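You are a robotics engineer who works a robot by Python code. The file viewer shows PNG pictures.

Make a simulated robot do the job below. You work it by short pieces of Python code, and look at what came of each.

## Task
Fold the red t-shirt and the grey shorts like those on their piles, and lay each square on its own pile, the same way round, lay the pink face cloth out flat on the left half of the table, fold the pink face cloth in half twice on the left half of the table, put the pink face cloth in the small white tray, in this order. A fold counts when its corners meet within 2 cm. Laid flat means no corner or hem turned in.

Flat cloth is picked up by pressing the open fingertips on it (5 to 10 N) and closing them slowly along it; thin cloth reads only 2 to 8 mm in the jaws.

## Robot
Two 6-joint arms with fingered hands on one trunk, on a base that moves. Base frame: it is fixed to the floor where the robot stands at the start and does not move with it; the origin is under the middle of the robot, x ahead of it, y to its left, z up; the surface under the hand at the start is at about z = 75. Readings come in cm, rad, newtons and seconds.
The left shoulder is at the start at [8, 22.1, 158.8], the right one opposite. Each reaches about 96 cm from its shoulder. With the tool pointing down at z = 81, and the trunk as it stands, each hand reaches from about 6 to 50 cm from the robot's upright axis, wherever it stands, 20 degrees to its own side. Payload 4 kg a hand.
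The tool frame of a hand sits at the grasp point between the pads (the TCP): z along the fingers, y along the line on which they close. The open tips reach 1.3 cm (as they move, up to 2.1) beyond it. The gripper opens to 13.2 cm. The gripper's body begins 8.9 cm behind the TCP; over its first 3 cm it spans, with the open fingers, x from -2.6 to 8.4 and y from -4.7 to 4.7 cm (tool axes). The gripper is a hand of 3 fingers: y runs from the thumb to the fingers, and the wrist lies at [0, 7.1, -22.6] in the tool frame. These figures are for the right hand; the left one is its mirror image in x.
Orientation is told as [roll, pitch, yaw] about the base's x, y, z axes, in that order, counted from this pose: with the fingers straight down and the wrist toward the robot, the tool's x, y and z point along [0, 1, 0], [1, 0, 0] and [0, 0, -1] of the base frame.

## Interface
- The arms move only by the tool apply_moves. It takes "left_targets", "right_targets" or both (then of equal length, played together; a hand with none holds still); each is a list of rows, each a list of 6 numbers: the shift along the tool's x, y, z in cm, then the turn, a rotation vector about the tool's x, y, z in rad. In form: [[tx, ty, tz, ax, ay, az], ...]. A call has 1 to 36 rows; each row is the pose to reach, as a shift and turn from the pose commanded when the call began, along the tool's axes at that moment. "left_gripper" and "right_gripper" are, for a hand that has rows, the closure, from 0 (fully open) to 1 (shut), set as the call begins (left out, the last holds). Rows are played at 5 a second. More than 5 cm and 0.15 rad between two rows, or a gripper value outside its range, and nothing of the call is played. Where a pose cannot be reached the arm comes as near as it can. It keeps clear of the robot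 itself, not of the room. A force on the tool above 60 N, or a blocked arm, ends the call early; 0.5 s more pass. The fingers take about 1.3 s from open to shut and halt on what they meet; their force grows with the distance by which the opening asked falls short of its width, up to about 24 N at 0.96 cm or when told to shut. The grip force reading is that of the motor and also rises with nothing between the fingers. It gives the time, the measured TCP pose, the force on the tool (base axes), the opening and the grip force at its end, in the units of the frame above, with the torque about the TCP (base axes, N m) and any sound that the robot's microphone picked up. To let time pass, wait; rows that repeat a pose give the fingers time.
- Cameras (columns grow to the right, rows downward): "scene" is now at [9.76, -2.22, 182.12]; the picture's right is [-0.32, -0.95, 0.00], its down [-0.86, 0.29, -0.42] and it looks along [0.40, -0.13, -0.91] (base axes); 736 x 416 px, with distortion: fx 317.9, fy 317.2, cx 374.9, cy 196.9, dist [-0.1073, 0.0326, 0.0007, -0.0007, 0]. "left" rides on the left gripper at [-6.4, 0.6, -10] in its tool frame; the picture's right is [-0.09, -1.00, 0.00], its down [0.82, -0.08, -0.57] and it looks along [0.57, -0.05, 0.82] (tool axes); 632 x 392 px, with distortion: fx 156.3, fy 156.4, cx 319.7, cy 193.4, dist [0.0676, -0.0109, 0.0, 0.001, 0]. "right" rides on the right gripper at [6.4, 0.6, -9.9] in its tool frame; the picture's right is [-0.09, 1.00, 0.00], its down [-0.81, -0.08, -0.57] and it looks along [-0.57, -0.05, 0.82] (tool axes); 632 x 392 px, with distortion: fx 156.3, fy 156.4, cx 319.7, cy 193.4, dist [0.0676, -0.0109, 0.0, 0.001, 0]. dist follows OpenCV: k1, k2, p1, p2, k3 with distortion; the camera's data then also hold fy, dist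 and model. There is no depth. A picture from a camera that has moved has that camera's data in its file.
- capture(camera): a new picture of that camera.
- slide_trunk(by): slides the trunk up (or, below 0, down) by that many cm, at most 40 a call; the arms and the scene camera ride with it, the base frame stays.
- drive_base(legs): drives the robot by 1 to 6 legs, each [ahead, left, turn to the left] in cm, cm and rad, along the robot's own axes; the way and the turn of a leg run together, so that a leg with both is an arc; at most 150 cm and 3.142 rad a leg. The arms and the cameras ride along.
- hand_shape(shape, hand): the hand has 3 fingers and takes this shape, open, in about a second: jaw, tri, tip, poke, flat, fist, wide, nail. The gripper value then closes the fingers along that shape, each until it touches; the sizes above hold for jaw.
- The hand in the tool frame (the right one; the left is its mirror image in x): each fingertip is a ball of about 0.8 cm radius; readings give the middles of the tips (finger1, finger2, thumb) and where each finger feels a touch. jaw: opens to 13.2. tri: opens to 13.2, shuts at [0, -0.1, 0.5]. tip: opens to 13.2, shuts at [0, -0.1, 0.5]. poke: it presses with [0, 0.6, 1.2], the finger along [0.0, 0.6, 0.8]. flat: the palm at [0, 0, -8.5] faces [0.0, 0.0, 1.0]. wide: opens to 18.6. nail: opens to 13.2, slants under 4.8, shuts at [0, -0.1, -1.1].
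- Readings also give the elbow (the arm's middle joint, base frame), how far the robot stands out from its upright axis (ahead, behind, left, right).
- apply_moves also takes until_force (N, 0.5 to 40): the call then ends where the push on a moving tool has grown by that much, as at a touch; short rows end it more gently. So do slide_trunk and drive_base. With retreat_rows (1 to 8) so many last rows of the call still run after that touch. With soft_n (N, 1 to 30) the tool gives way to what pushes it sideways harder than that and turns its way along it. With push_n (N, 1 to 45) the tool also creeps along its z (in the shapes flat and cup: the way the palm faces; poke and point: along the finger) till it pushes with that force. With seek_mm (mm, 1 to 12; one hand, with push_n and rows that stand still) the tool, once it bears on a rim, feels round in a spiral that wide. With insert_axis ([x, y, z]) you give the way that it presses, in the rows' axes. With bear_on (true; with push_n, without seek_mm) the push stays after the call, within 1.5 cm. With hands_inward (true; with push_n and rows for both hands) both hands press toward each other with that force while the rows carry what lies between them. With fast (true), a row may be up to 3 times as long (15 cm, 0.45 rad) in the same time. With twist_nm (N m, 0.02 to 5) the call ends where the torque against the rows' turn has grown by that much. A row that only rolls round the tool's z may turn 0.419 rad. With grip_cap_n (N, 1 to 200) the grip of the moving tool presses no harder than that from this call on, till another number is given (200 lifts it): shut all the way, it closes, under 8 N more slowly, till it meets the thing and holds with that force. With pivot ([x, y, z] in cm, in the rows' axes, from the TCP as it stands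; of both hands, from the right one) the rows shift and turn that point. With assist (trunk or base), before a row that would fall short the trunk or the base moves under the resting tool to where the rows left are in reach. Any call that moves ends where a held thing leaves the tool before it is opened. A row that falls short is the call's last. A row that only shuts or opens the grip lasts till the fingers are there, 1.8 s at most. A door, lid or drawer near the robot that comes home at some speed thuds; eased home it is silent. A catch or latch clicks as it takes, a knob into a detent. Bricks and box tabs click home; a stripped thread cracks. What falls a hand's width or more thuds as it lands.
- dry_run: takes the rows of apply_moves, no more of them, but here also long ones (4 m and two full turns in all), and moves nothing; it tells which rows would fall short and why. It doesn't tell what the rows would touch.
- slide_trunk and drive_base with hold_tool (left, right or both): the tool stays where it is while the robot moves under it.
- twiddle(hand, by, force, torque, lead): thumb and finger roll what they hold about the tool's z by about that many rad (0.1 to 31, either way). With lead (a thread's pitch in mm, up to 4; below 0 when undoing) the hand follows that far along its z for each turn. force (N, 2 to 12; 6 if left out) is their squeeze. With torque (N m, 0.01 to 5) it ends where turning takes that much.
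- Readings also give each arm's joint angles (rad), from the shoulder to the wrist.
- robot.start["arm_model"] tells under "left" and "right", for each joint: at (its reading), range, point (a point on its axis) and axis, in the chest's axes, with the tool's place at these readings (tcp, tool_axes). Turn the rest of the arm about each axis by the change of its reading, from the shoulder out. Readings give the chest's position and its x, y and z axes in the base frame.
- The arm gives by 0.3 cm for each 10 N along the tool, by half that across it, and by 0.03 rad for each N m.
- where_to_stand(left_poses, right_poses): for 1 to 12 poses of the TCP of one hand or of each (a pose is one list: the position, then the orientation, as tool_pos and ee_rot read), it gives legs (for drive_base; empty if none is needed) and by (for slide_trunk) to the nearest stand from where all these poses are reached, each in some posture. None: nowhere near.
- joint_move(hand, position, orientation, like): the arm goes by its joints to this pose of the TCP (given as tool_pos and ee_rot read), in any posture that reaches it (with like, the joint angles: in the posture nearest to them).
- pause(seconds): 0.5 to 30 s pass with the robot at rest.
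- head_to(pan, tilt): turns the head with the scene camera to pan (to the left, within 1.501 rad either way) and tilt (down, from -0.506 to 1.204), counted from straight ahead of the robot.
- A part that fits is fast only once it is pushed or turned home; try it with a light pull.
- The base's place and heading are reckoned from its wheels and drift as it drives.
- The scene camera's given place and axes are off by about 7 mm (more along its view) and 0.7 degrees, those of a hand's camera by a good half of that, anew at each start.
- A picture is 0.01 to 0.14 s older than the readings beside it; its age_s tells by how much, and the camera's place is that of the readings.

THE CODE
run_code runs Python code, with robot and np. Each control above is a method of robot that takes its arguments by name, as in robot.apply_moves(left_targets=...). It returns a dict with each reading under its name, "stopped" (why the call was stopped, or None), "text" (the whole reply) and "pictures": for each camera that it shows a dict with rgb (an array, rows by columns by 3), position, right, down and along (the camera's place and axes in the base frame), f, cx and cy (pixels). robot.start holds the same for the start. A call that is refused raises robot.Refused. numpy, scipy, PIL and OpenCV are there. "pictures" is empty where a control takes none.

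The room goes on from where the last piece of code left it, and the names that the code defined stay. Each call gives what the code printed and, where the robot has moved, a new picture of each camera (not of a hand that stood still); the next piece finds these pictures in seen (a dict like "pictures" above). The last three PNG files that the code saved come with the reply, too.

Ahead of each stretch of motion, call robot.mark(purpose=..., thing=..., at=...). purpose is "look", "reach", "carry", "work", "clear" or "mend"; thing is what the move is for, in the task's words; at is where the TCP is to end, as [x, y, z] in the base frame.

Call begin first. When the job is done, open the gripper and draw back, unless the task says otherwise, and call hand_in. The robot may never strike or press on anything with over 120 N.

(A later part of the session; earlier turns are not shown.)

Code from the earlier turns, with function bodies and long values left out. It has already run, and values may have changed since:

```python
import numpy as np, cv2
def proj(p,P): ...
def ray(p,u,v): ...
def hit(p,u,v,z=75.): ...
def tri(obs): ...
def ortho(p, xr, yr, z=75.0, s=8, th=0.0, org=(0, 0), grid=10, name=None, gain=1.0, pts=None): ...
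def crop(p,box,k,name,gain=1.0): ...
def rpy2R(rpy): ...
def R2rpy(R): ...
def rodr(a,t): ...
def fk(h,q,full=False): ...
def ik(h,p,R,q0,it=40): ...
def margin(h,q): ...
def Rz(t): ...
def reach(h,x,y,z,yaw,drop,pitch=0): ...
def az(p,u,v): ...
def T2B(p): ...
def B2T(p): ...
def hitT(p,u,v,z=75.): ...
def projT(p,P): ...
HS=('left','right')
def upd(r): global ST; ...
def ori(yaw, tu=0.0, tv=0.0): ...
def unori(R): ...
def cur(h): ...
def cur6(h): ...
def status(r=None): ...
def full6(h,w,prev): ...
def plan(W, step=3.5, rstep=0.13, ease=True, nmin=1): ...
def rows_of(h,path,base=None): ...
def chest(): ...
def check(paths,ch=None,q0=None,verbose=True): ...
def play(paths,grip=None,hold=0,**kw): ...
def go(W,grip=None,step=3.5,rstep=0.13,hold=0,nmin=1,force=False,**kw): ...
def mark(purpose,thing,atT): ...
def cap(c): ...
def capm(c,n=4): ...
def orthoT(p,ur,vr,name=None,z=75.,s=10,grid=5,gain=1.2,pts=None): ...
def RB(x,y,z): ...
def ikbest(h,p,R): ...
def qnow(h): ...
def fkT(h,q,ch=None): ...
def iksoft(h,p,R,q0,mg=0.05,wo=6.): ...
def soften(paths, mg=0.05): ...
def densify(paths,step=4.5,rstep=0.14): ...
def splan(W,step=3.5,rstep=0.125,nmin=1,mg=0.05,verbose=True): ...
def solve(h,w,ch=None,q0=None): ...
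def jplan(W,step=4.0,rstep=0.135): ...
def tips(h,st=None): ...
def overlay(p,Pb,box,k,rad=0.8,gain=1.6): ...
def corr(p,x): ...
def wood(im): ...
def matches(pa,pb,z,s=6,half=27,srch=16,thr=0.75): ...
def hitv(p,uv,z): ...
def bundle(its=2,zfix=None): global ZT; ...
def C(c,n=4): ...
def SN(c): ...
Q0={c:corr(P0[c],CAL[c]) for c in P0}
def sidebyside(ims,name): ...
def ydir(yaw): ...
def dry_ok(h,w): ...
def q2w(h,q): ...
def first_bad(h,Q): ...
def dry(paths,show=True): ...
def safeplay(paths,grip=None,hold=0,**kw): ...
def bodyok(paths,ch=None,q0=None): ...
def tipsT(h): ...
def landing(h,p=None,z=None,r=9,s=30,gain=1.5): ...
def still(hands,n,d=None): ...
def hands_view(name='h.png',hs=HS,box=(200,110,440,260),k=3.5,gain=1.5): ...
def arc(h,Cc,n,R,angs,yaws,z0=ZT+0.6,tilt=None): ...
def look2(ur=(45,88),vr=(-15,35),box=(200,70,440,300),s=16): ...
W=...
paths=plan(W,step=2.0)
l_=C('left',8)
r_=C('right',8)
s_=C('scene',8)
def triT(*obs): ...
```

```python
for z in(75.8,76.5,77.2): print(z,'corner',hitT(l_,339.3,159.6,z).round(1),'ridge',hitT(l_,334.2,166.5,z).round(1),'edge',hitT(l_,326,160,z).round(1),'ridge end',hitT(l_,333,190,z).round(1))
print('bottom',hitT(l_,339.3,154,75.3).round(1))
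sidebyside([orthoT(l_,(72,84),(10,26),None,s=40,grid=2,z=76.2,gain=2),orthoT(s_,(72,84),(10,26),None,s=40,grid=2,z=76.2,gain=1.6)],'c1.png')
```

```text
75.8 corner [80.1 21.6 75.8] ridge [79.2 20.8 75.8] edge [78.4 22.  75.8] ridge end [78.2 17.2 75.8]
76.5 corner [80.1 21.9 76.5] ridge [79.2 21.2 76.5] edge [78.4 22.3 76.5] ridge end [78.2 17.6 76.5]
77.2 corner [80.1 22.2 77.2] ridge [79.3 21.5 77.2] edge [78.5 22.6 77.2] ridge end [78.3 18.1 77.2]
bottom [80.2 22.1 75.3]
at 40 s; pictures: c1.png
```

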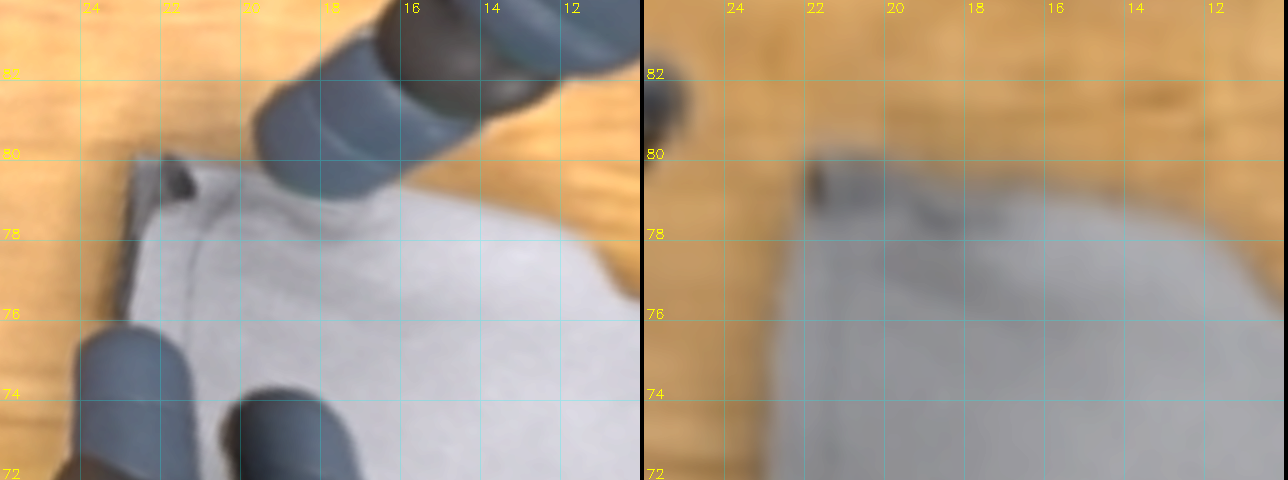

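```python
mark('mend','grey shorts',[79,20.2,77.2])
W={'left':[[78.9,20.6,80,158],[79.0,20.2,77.2,158]],'right':[[66.7,-6.1,81.5,-158],[66.7,-5.9,78.8,-158]]}
paths=plan(W,step=2.2); r=safeplay(paths,grip={'left':0.76,'right':0.73}); status(); hands_view('h0.png',box=(240,110,400,250),k=4.5,gain=1.7)
for h in HS: print(tipsT(h).round(1))
```

```text
t 42.2 stopped None base [15.5  6.5] -0.294 chest z 137.75
  left [ 78.9  20.2  77.1 158.1   0.2   0.1] F [-0.   0.5  0.2] w 3.24 gf 0.0 q [-0.12  0.31  1.27  0.21 -0.91  2.8 ]
  right [  66.7   -5.9   78.5 -158.1   -0.     0.1] F [-0.3 -0.6  0.5] w 3.57 gf 0.1 q [-0.19 -0.01  1.72  0.15 -1.03  2.91]
[[77.2 22.2 76.7]
 [76.3 20.  76.6]
 [81.3 19.3 76.8]]
[[64.8 -7.9 77.8]
 [63.9 -5.7 78. ]
 [69.2 -5.  78. ]]
at 42 s; pictures: scene, right, left, h0.png
```

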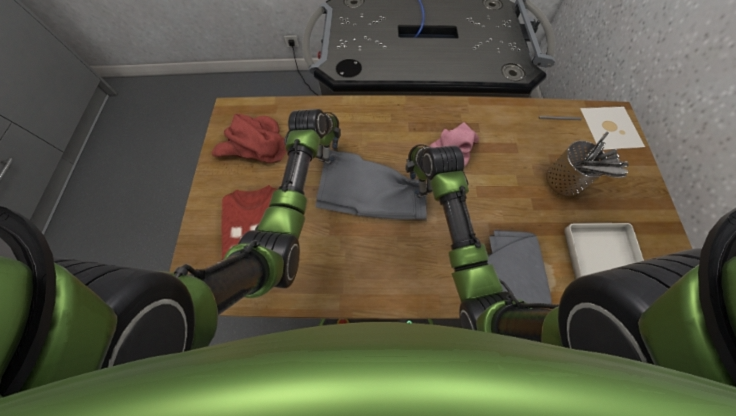

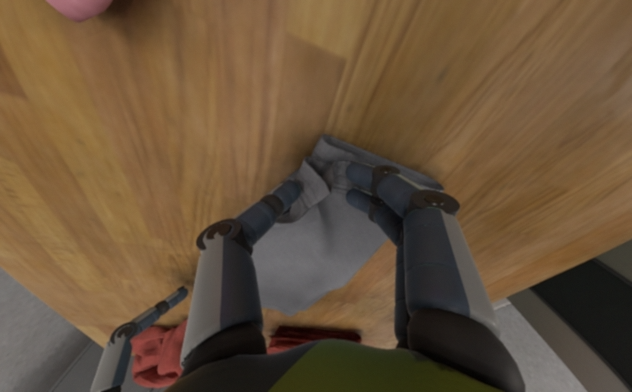

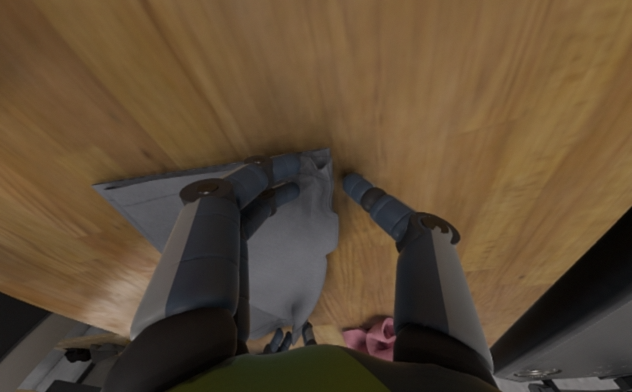

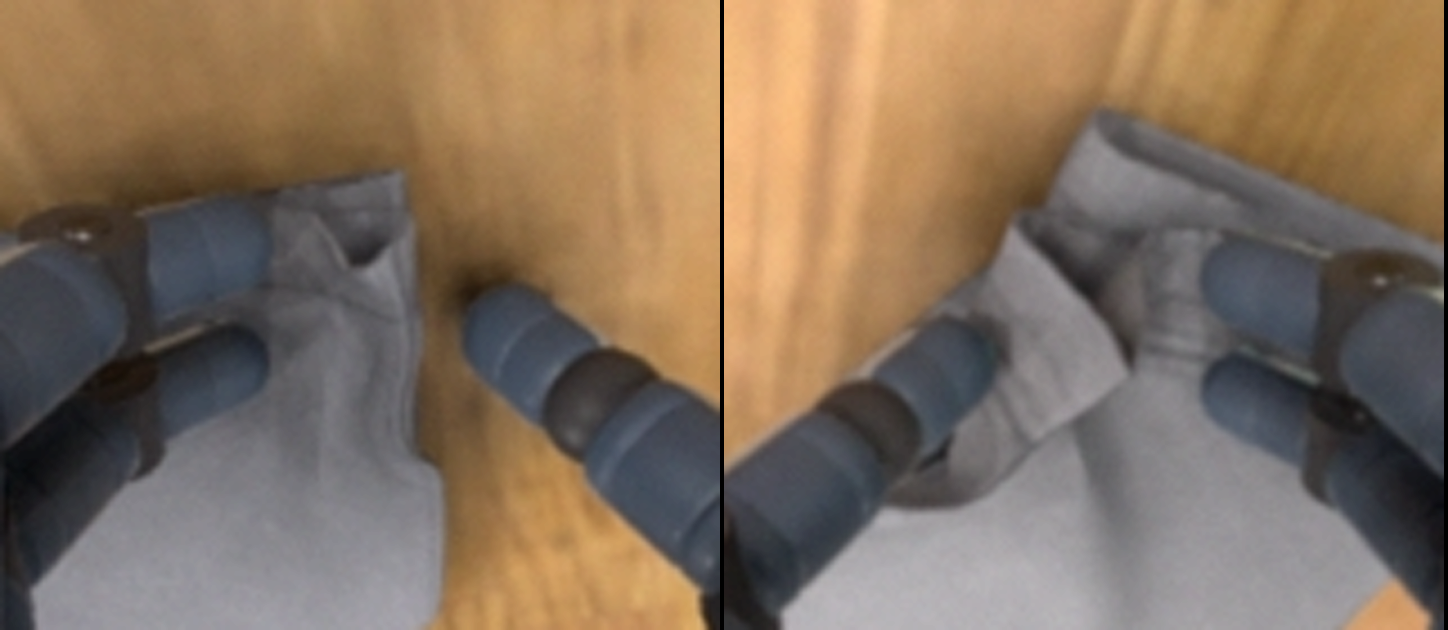

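```python
r=upd(robot.apply_moves(**still(HS,1),left_gripper=1.0,right_gripper=1.0)); status(); hands_view('h0.png',box=(240,110,400,250),k=4.5,gain=1.7)
W={'left':[[78.6,20.3,79.5,158],[76.5,20.6,82.5,158]],'right':[[66.7,-6.2,80.3,-158],[65.8,-6.3,82.3,-157]]}
paths=plan(W,step=2.2); r=safeplay(paths); status(); look2()
```

```text
t 43.7 stopped None base [15.5  6.5] -0.294 chest z 137.75
  left [ 79.   20.2  77.1 158.1   0.2   0.1] F [-0.7 -0.6  0.6] w 0.0 gf 0.2 q [-0.12  0.31  1.27  0.21 -0.91  2.8 ]
  right [  66.7   -5.9   78.5 -158.1   -0.     0.1] F [-0.4 -0.6  0.7] w 0.28 gf 0.1 q [-0.19 -0.01  1.72  0.15 -1.03  2.91]
t 46.0 stopped None base [15.5  6.5] -0.294 chest z 137.75
  left [ 76.4  20.5  82.4 158.1   0.2   0.2] F [ 0.2 -0.6 -0.2] w 0.0 gf 23.9 q [-0.12  0.24  1.53  0.19 -1.09  2.84]
  right [  65.8   -6.3   82.4 -156.9    0.1    0.1] F [0.  0.3 0.3] w 0.0 gf 23.9 q [-0.18 -0.03  1.86  0.16 -1.14  2.9 ]
at 46 s; pictures: scene, right, left, h0.png, h.png, o_s.png
```

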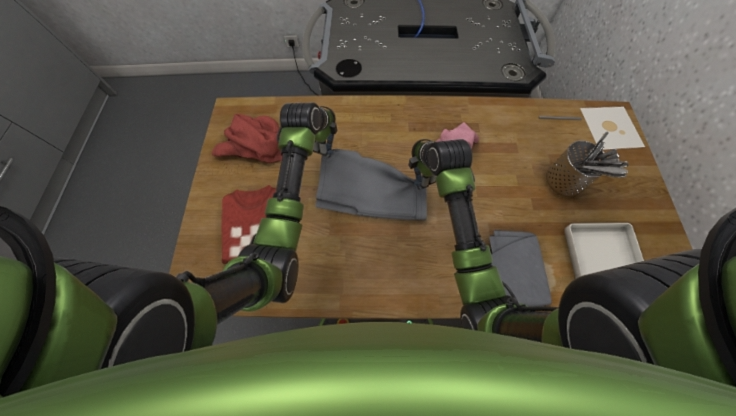

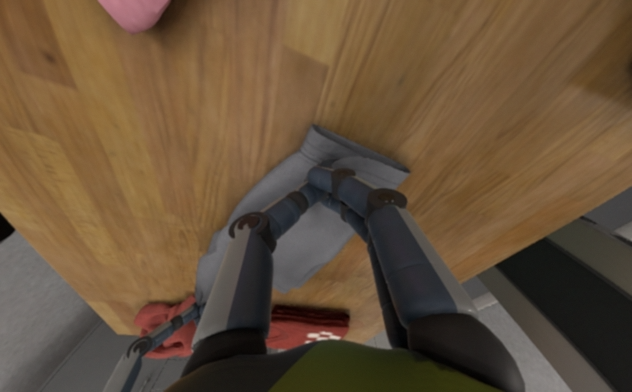

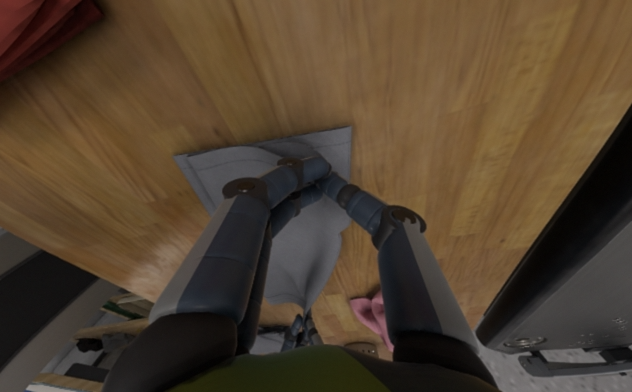

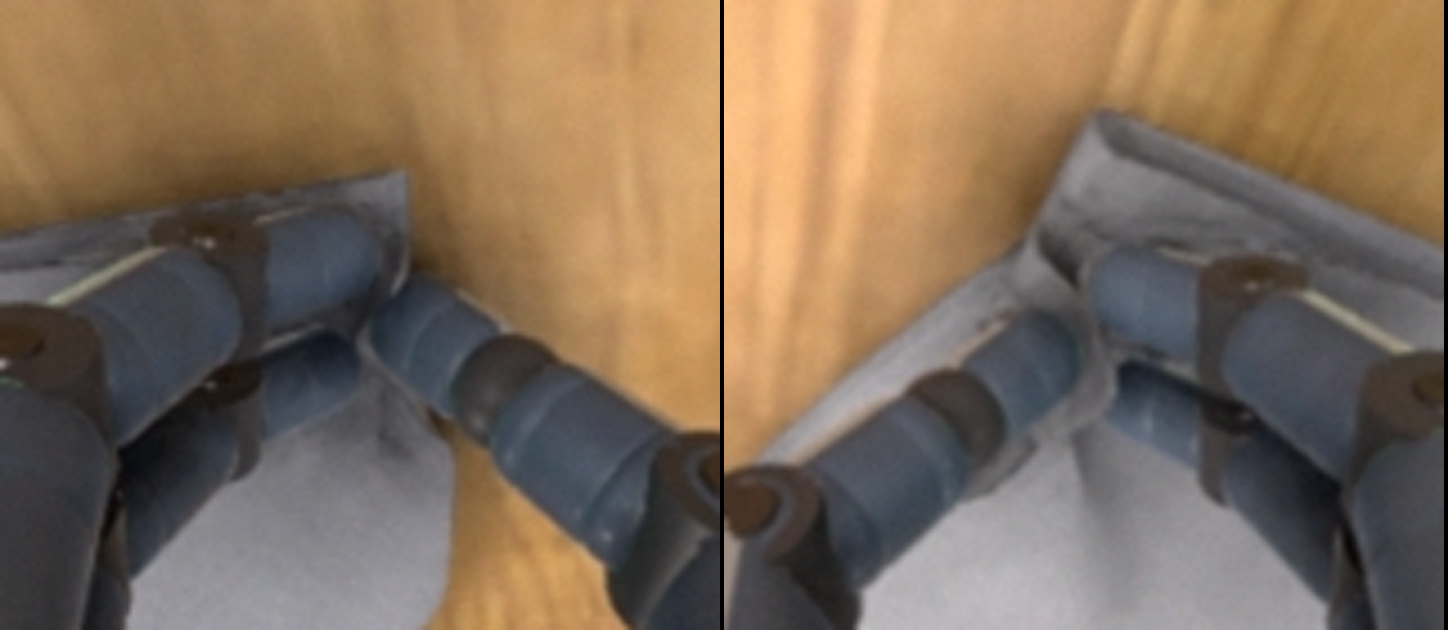

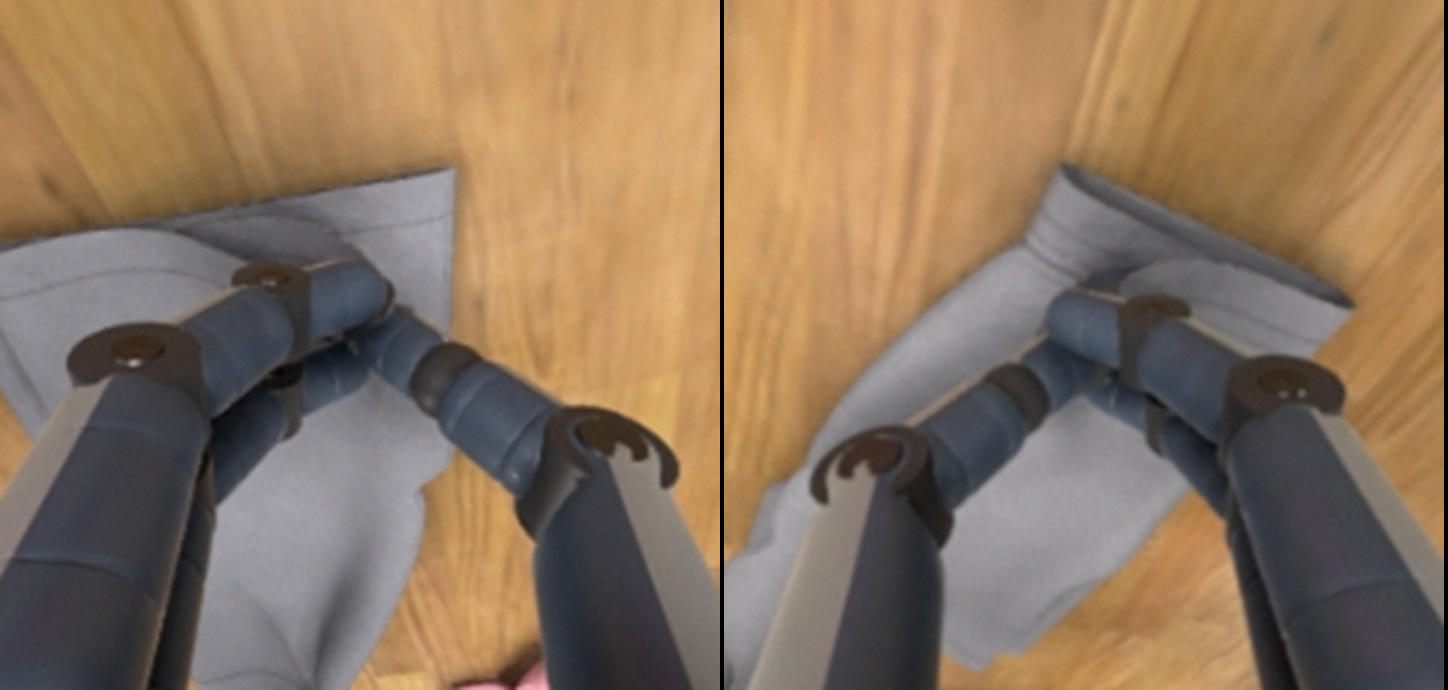

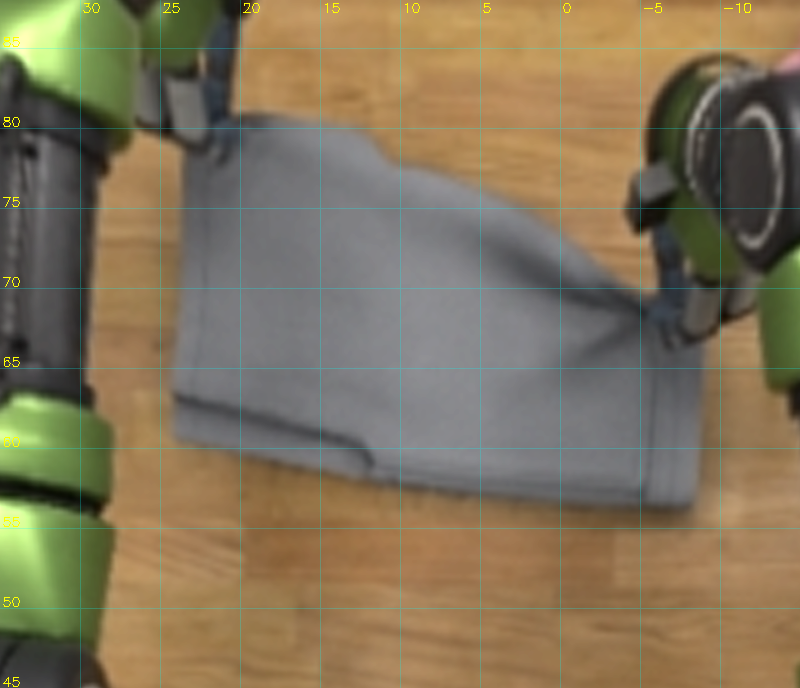

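```python
W={'left':[[71,21.0,88,158],[65,21.6,92.3,158],[60.8,22.0,94.0,158]],'right':[[63,-6.0,84.3,-154],[59.8,-5.7,86.2,-151],[57.3,-5.4,86.9,-149]]}
paths=plan(W,step=2.2); check(paths); r=safeplay(paths); status(); look2()
```

```text
chk left n 11 err 0.02 margin [1.74 1.08 0.3  2.68 0.49 0.06] maxdq [0.   0.04 0.08 0.01 0.05 0.01] |q5|min 1.09 elbow zmin 100 qend [-0.13 -0.07  2.26  0.16 -1.51  2.94]
 chk right n 11 err 0.01 margin [1.64 0.94 0.39 2.65 0.71 0.11] maxdq [0.01 0.03 0.03 0.01 0.02 0.01] |q5|min 1.15 elbow zmin 100 qend [-0.23 -0.21  2.18  0.21 -1.29  2.84]
t 48.7 stopped None base [15.5  6.5] -0.294 chest z 137.75
  left [ 60.8  22.2  94.2 158.1  -0.3   0.2] F [ 0.   0.6 -0.2] w 0.0 gf 24.5 q [-0.12 -0.07  2.26  0.16 -1.51  2.93]
  right [  57.4   -5.4   87.1 -149.1   -0.4    0. ] F [ 0.2 -0.1  0. ] w 0.0 gf 24.0 q [-0.23 -0.21  2.17  0.21 -1.3   2.84]
at 50 s; pictures: scene, right, left, h.png, o_s.png
```

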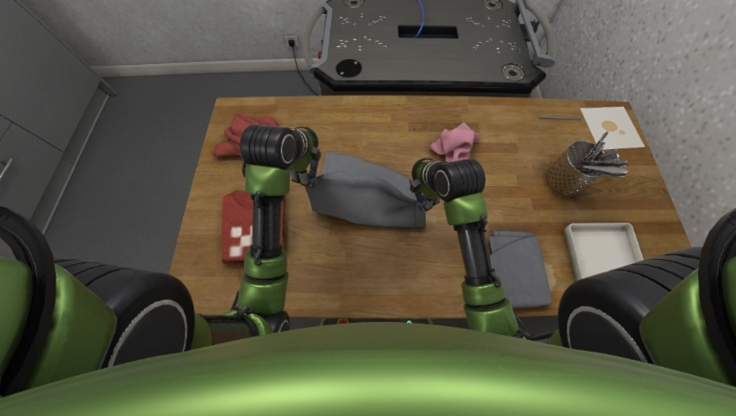

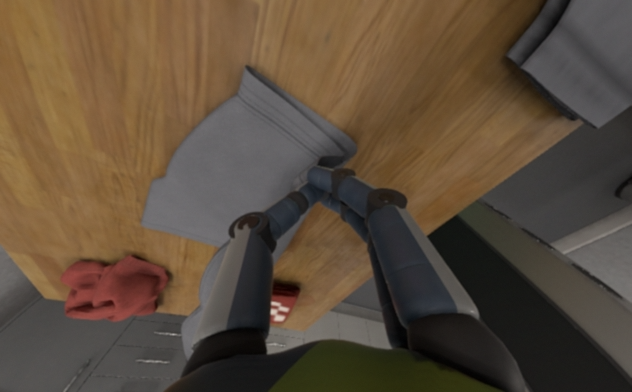

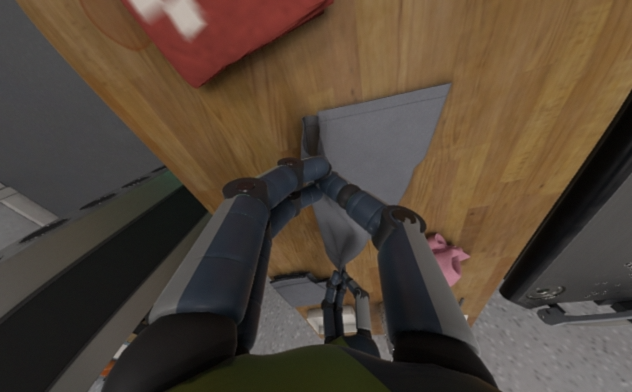

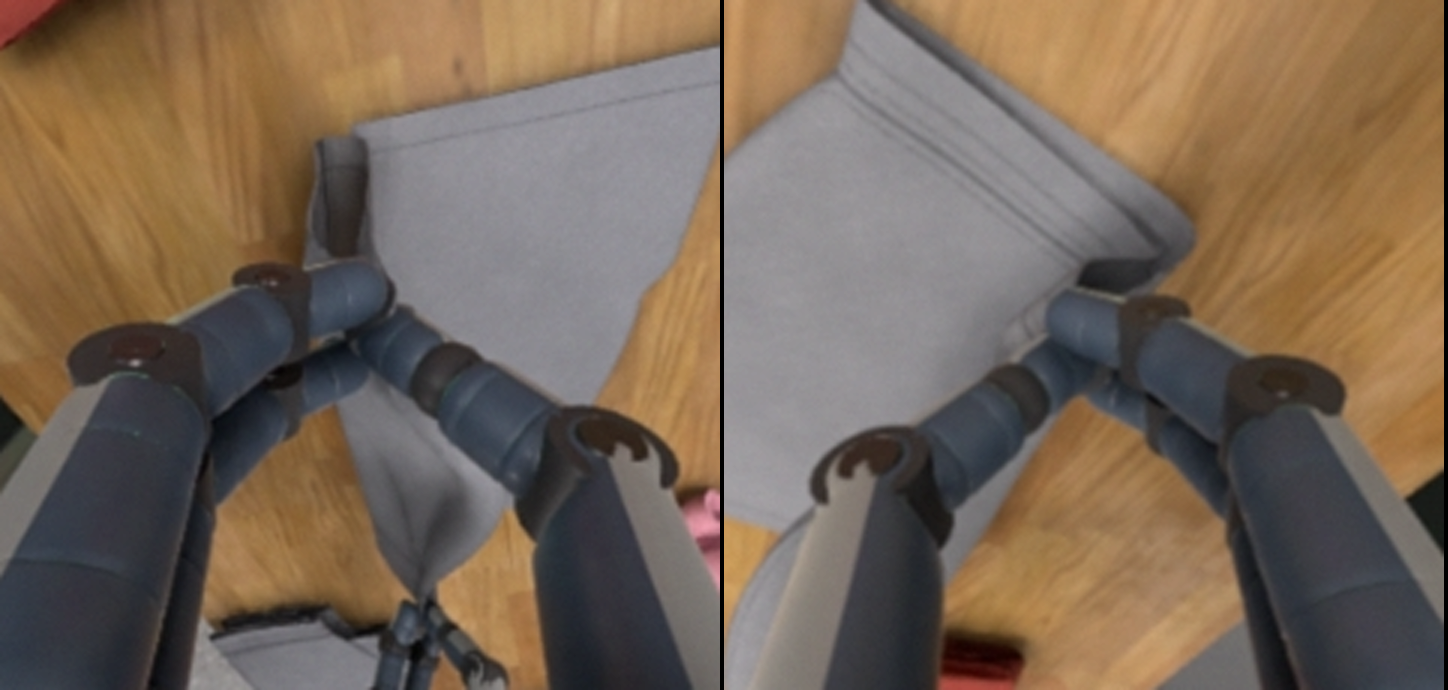

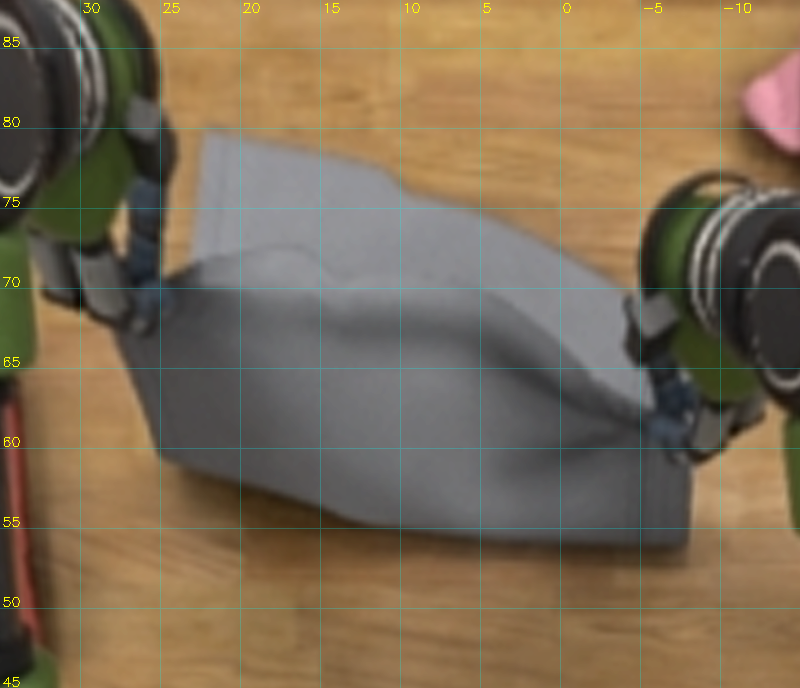

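```python
mark('work','grey shorts',[77,20.3,77.6])
W={'left':[[61.8,22.0,93.3,158],[64.3,21.7,91.0,158],[68.3,21.3,87.2,158],[72.8,20.8,82.2,158],[75.2,20.5,79.4,158]],'right':[[57.8,-5.5,86.5,-149],[59,-5.8,85.2,-150],[61.2,-6.3,82.9,-153],[63.4,-6.8,80.4,-156],[64.7,-7.1,78.9,-158]]}
paths=plan(W,step=2.0); r=safeplay(paths); status(); look2()
```

```text
t 52.5 stopped None base [15.5  6.5] -0.294 chest z 137.69
  left [ 75.3  20.3  79.3 157.6   0.1  -0.3] F [ 0.9  0.3 -0.1] w 0.0 gf 24.0 q [-0.12  0.2   1.48  0.21 -1.01  2.82]
  right [  64.5   -7.1   78.9 -158.1    0.2   -0.1] F [-0.3  0.5 -0.7] w 0.0 gf 24.0 q [-0.17 -0.08  1.8   0.16 -1.04  2.89]
at 53 s; pictures: scene, right, left, h.png, o_s.png
```

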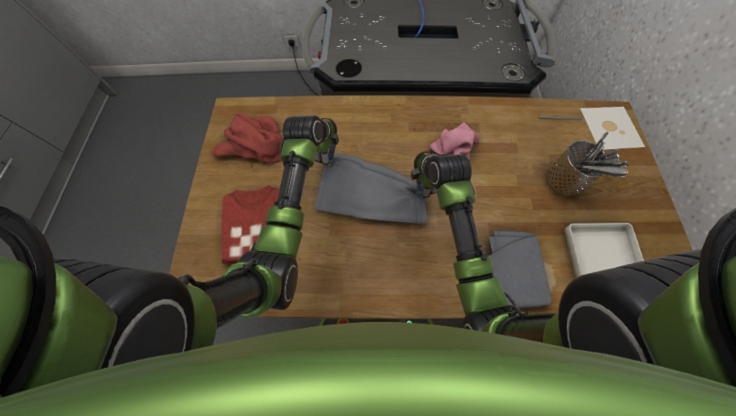

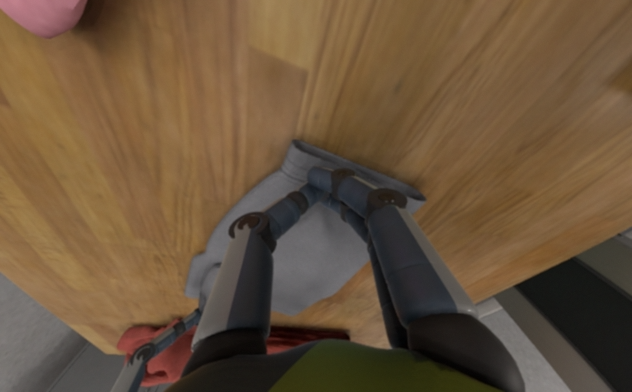

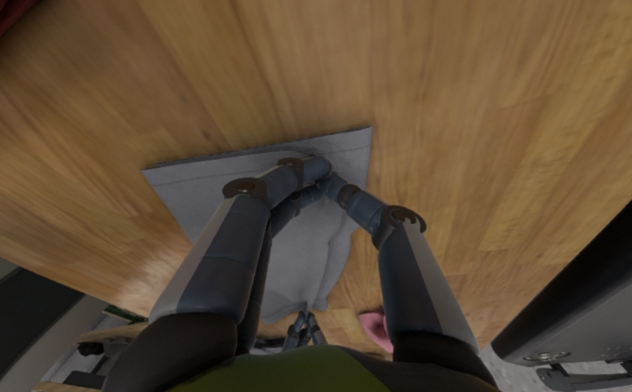

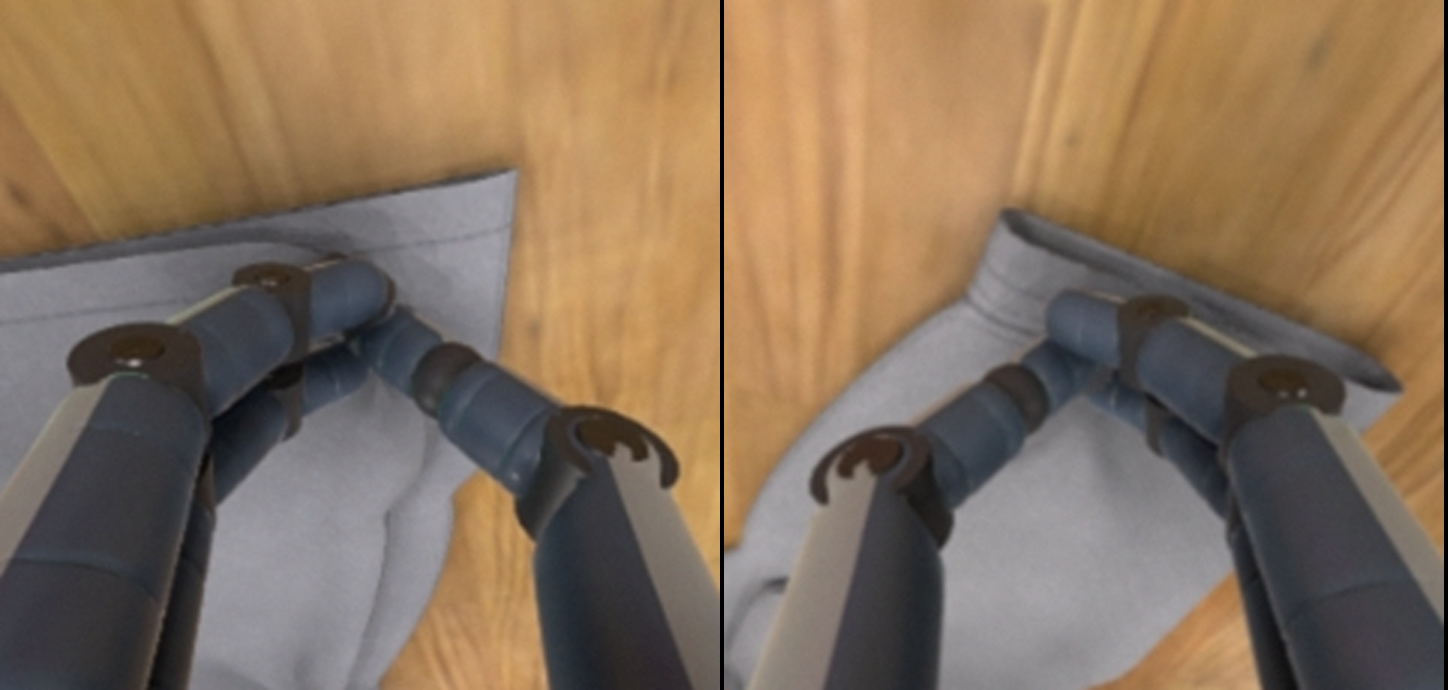

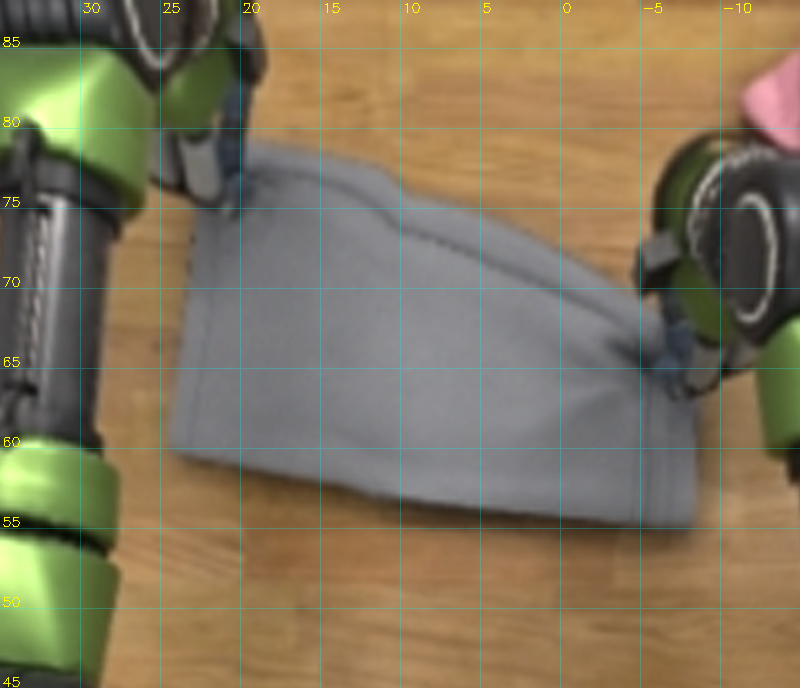

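```python
W={'left':[[77.9,20.3,77.6,158]],'right':[[66.5,-7.4,77.7,-160]]}
paths=plan(W,step=1.5); r=safeplay(paths); status()
mark('clear','grey shorts',[76,24,85])
r=upd(robot.apply_moves(**still(HS,1),left_gripper=0.78,right_gripper=0.78)); hands_view('h0.png',box=(240,110,400,250),k=4.5,gain=1.7)
W={'left':[[78.6,20.2,79.3,158],[77.5,21,84,156]],'right':[[67.3,-7.5,79.3,-160],[67,-9,84,-156]]}
paths=plan(W,step=2.5); r=safeplay(paths); status(); look2()
```

```text
t 53.7 stopped None base [15.5  6.5] -0.294 chest z 137.69
  left [ 77.9  20.4  77.5 158.   -0.    0.2] F [-0.4 -0.3  0.4] w 0.0 gf 23.9 q [-0.12  0.28  1.33  0.21 -0.94  2.81]
  right [  66.5   -7.4   77.6 -159.7   -0.1   -0.2] F [-1.1 -0.2  0.3] w 0.0 gf 23.8 q [-0.16 -0.03  1.71  0.15 -1.    2.9 ]
t 56.2 stopped None base [15.5  6.5] -0.294 chest z 137.68
  left [ 77.6  20.9  84.  156.5   0.3  -0.4] F [-0.1 -0.5  0.1] w 2.98 gf 0.1 q [-0.1   0.27  1.53  0.22 -1.13  2.81]
  right [  67.    -9.1   84.2 -156.2    0.1   -0.2] F [-0.5  0.6  0.7] w 3.11 gf 0.2 q [-0.1  -0.    1.88  0.22 -1.2   2.82]
at 56 s; pictures: scene, right, left, h0.png, h.png, o_s.png
```

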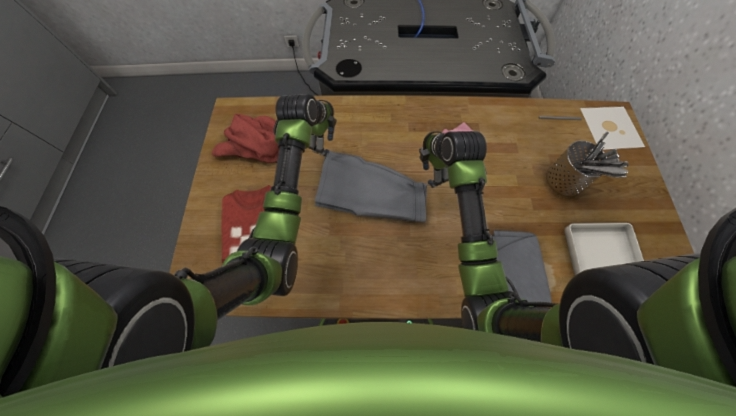

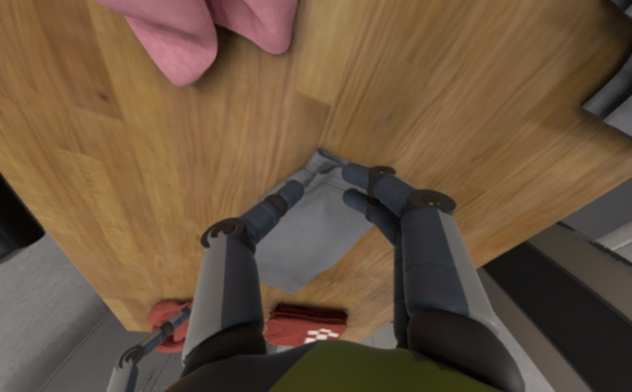

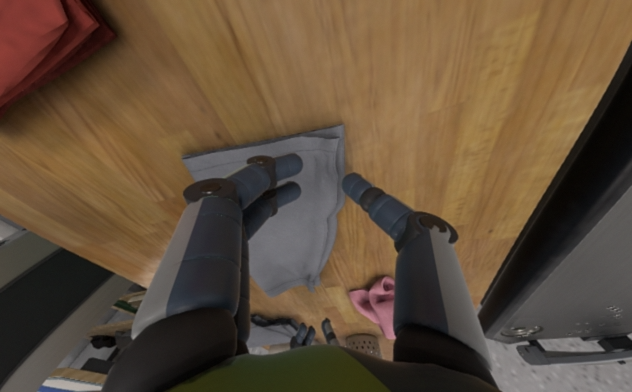

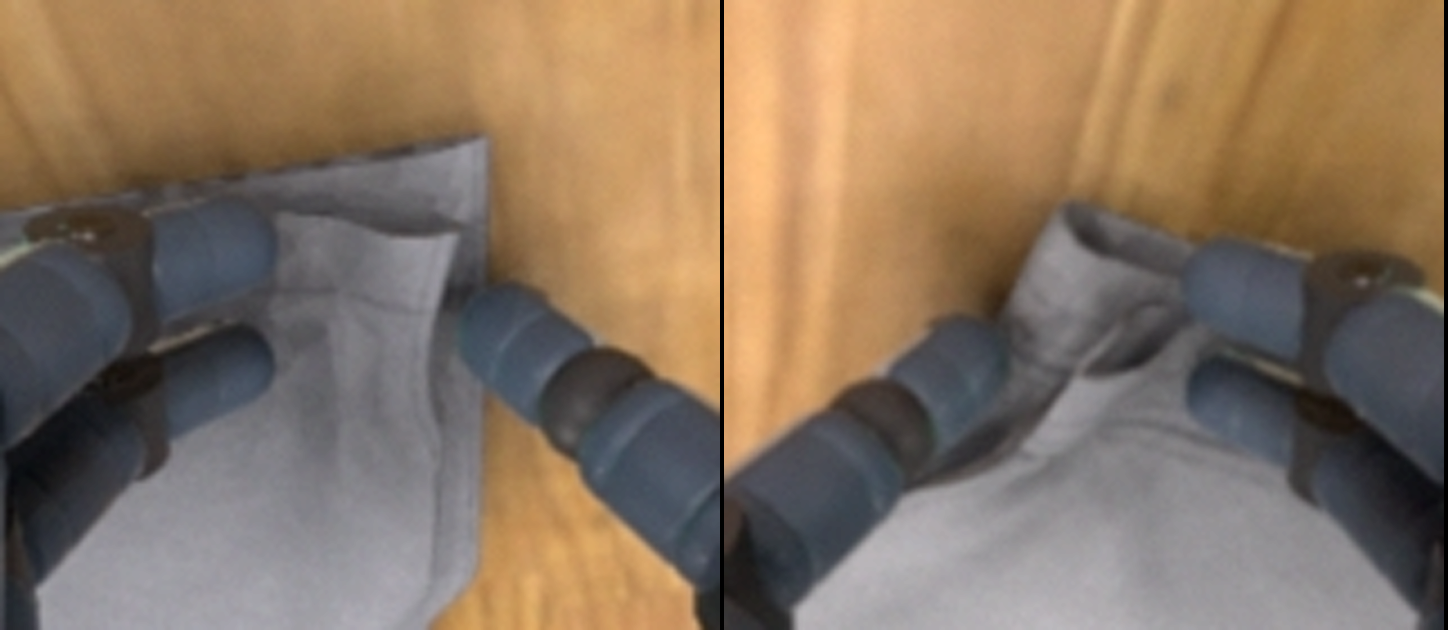

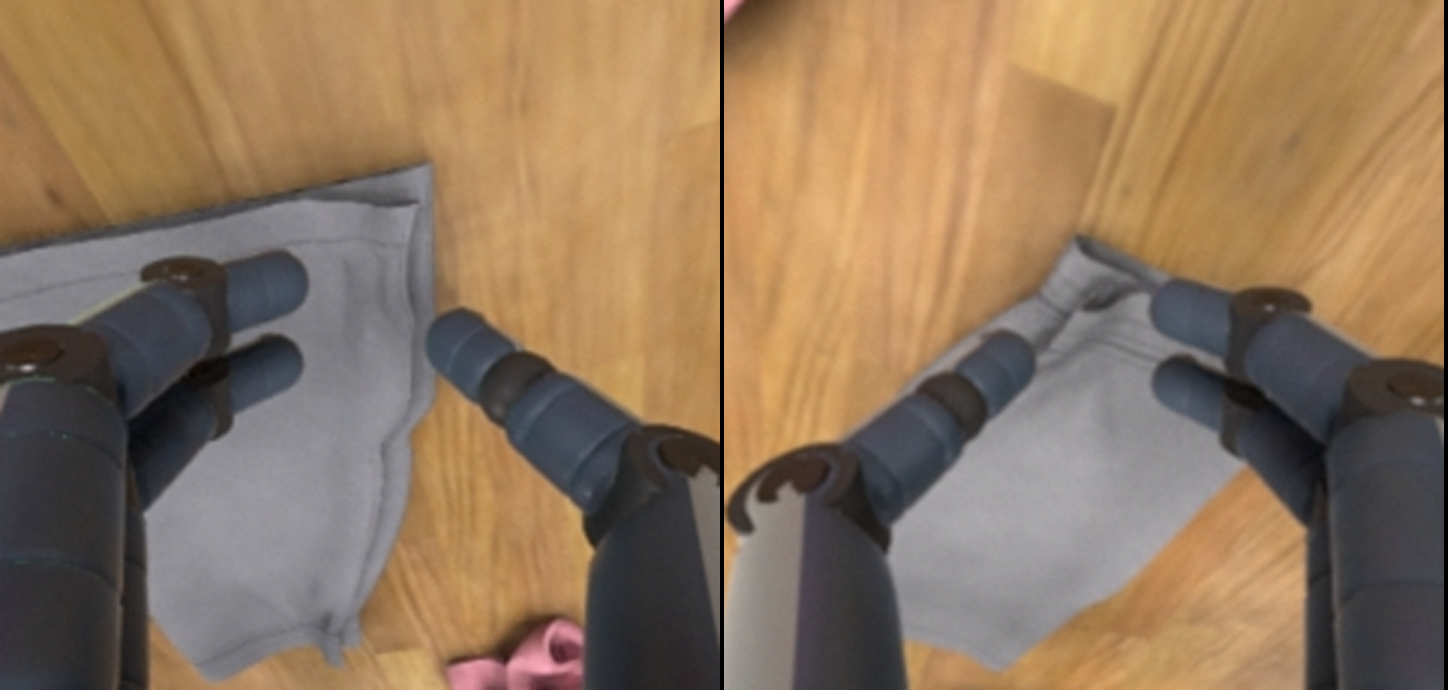

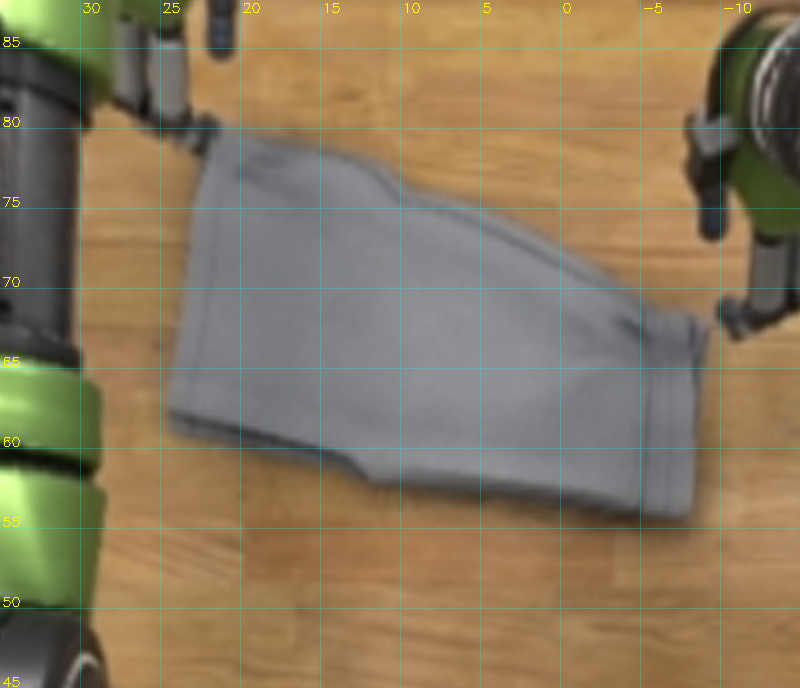

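```python
sidebyside([orthoT(p,(-150,60),(-150,120),None,z=0,s=2.5,grid=20,gain=1.6) for p in(Q0['left'],Q0['right'])],'c1.png')
def feas(h,w,base,cz,hd=0.):
    Rc=Rz(hd); q,e=solve(h,w,ch=(np.array([base[0],base[1],cz]),Rc))
    return e<0.1 and margin(h,q).min()>0.04 and not(q[0]>0.15 and q[1]<-0.39) and q[2]>0.25, q
for cz in(140,146,152):
  for base in[(-3,-20),(-3,-32),(3,-32),(-8,-32)]:
    s=''
    for w in[[39.5,-23,111],[39.5,-33,102],[39.5,-45,92],[39.5,-50,87],[39.5,-38,96],[39.5,-28,89],[39.5,-22,80],[39.5,-17,80]]:
        s+='#' if feas('right',w+[-87,0,0],base,cz)[0] else '.'
    s+='  grasp now: '+str([feas('right',w+[-97,0,0],(15.5,6.5),cz)[0] for w in([63,-7,76.7],[63,0,90],[62,4,100],[62,5,110])])
    print(cz,base,s)
```

```text
140 (-3, -20) .....###  grasp now: [np.True_, np.True_, np.True_, False]
140 (-3, -32) .#######  grasp now: [np.True_, np.True_, np.True_, False]
140 (3, -32) .#######  grasp now: [np.True_, np.True_, np.True_, False]
140 (-8, -32) .#######  grasp now: [np.True_, np.True_, np.True_, False]
146 (-3, -20) .....###  grasp now: [np.True_, np.True_, np.True_, np.True_]
146 (-3, -32) ########  grasp now: [np.True_, np.True_, np.True_, np.True_]
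146 (3, -32) ########  grasp now: [np.True_, np.True_, np.True_, np.True_]
146 (-8, -32) ########  grasp now: [np.True_, np.True_, np.True_, np.True_]
152 (-3, -20) ########  grasp now: [np.True_, np.True_, np.True_, np.True_]
152 (-3, -32) ########  grasp now: [np.True_, np.True_, np.True_, np.True_]
152 (3, -32) ########  grasp now: [np.True_, np.True_, np.True_, np.True_]
152 (-8, -32) ########  grasp now: [np.True_, np.True_, np.True_, np.True_]
at 56 s; pictures: c1.png
```

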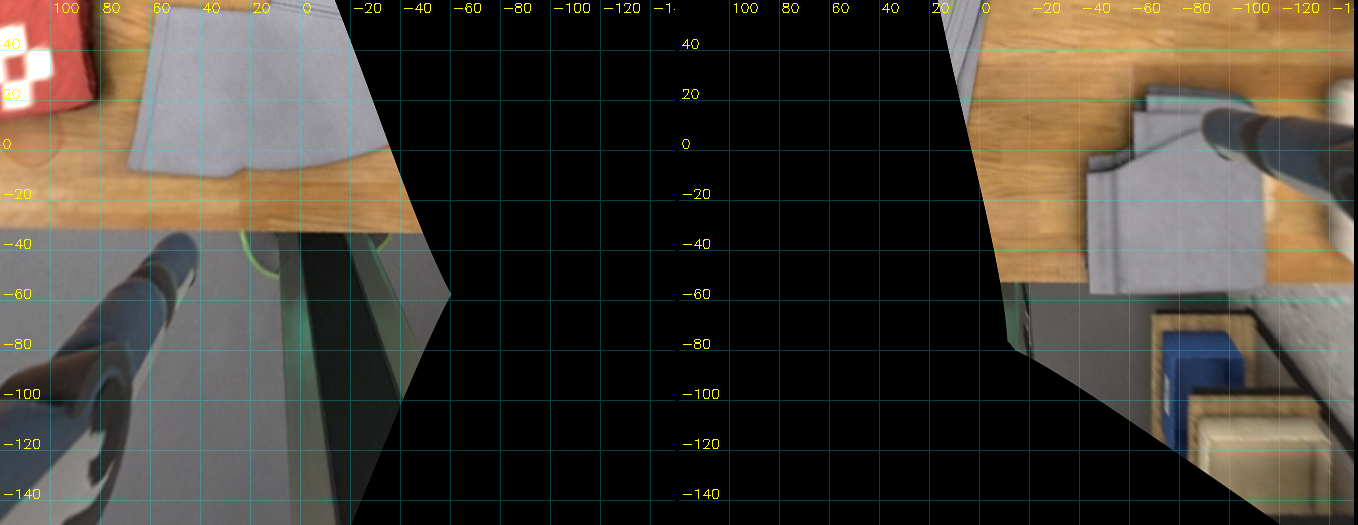

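```python
mark('reach','grey shorts',[64,-7,76.7])
W={'left':[[72,29,90,156],[62,40,93,156],[58,43,93,158]],'right':[[65.5,-8.5,84,-135],[64.2,-7.3,81.5,-105],[64,-7.1,78.8,-96,0,2.5]]}
paths=plan(W); check(paths); r=safeplay(paths,grip={'right':0.75}); status()
r_=C('right',5); sidebyside([landing('right',r_,z=75.8,r=8,s=45),crop(r_,(220,90,420,260),4,None,1.6)],'c1.png'); print(tipsT('right').round(1))
```

```text
chk left n 11 err 0.02 margin [1.33 1.12 0.37 2.32 0.33 0.2 ] maxdq [0.09 0.04 0.09 0.04 0.08 0.06] |q5|min 1.13 elbow zmin 100 qend [ 0.54 -0.04  2.2   0.54 -1.68  2.41]
 chk right n 11 err 0.00 margin [1.78 1.15 0.68 2.12 0.41 0.24] maxdq [0.01 0.01 0.06 0.07 0.05 0.11] |q5|min 1.20 elbow zmin 100 qend [-0.01  0.05  1.65  0.74 -1.6   1.75]
t 59.0 stopped None base [15.5  6.5] -0.294 chest z 137.65
  left [ 57.9  42.9  93.2 157.7  -0.1   0.3] F [-0.3 -0.5  0.1] w 2.98 gf 0.0 q [ 0.54 -0.04  2.2   0.54 -1.67  2.4 ]
  right [ 64.1  -7.2  78.7 -95.8  -0.1   2.7] F [ 0.6 -0.1  0.1] w 3.39 gf 0.1 q [-0.01  0.05  1.64  0.74 -1.59  1.74]
[[65.  -9.7 78.1]
 [62.6 -9.4 78.1]
 [64.3 -4.6 78.4]]
at 59 s; pictures: scene, right, left, c1.png
```

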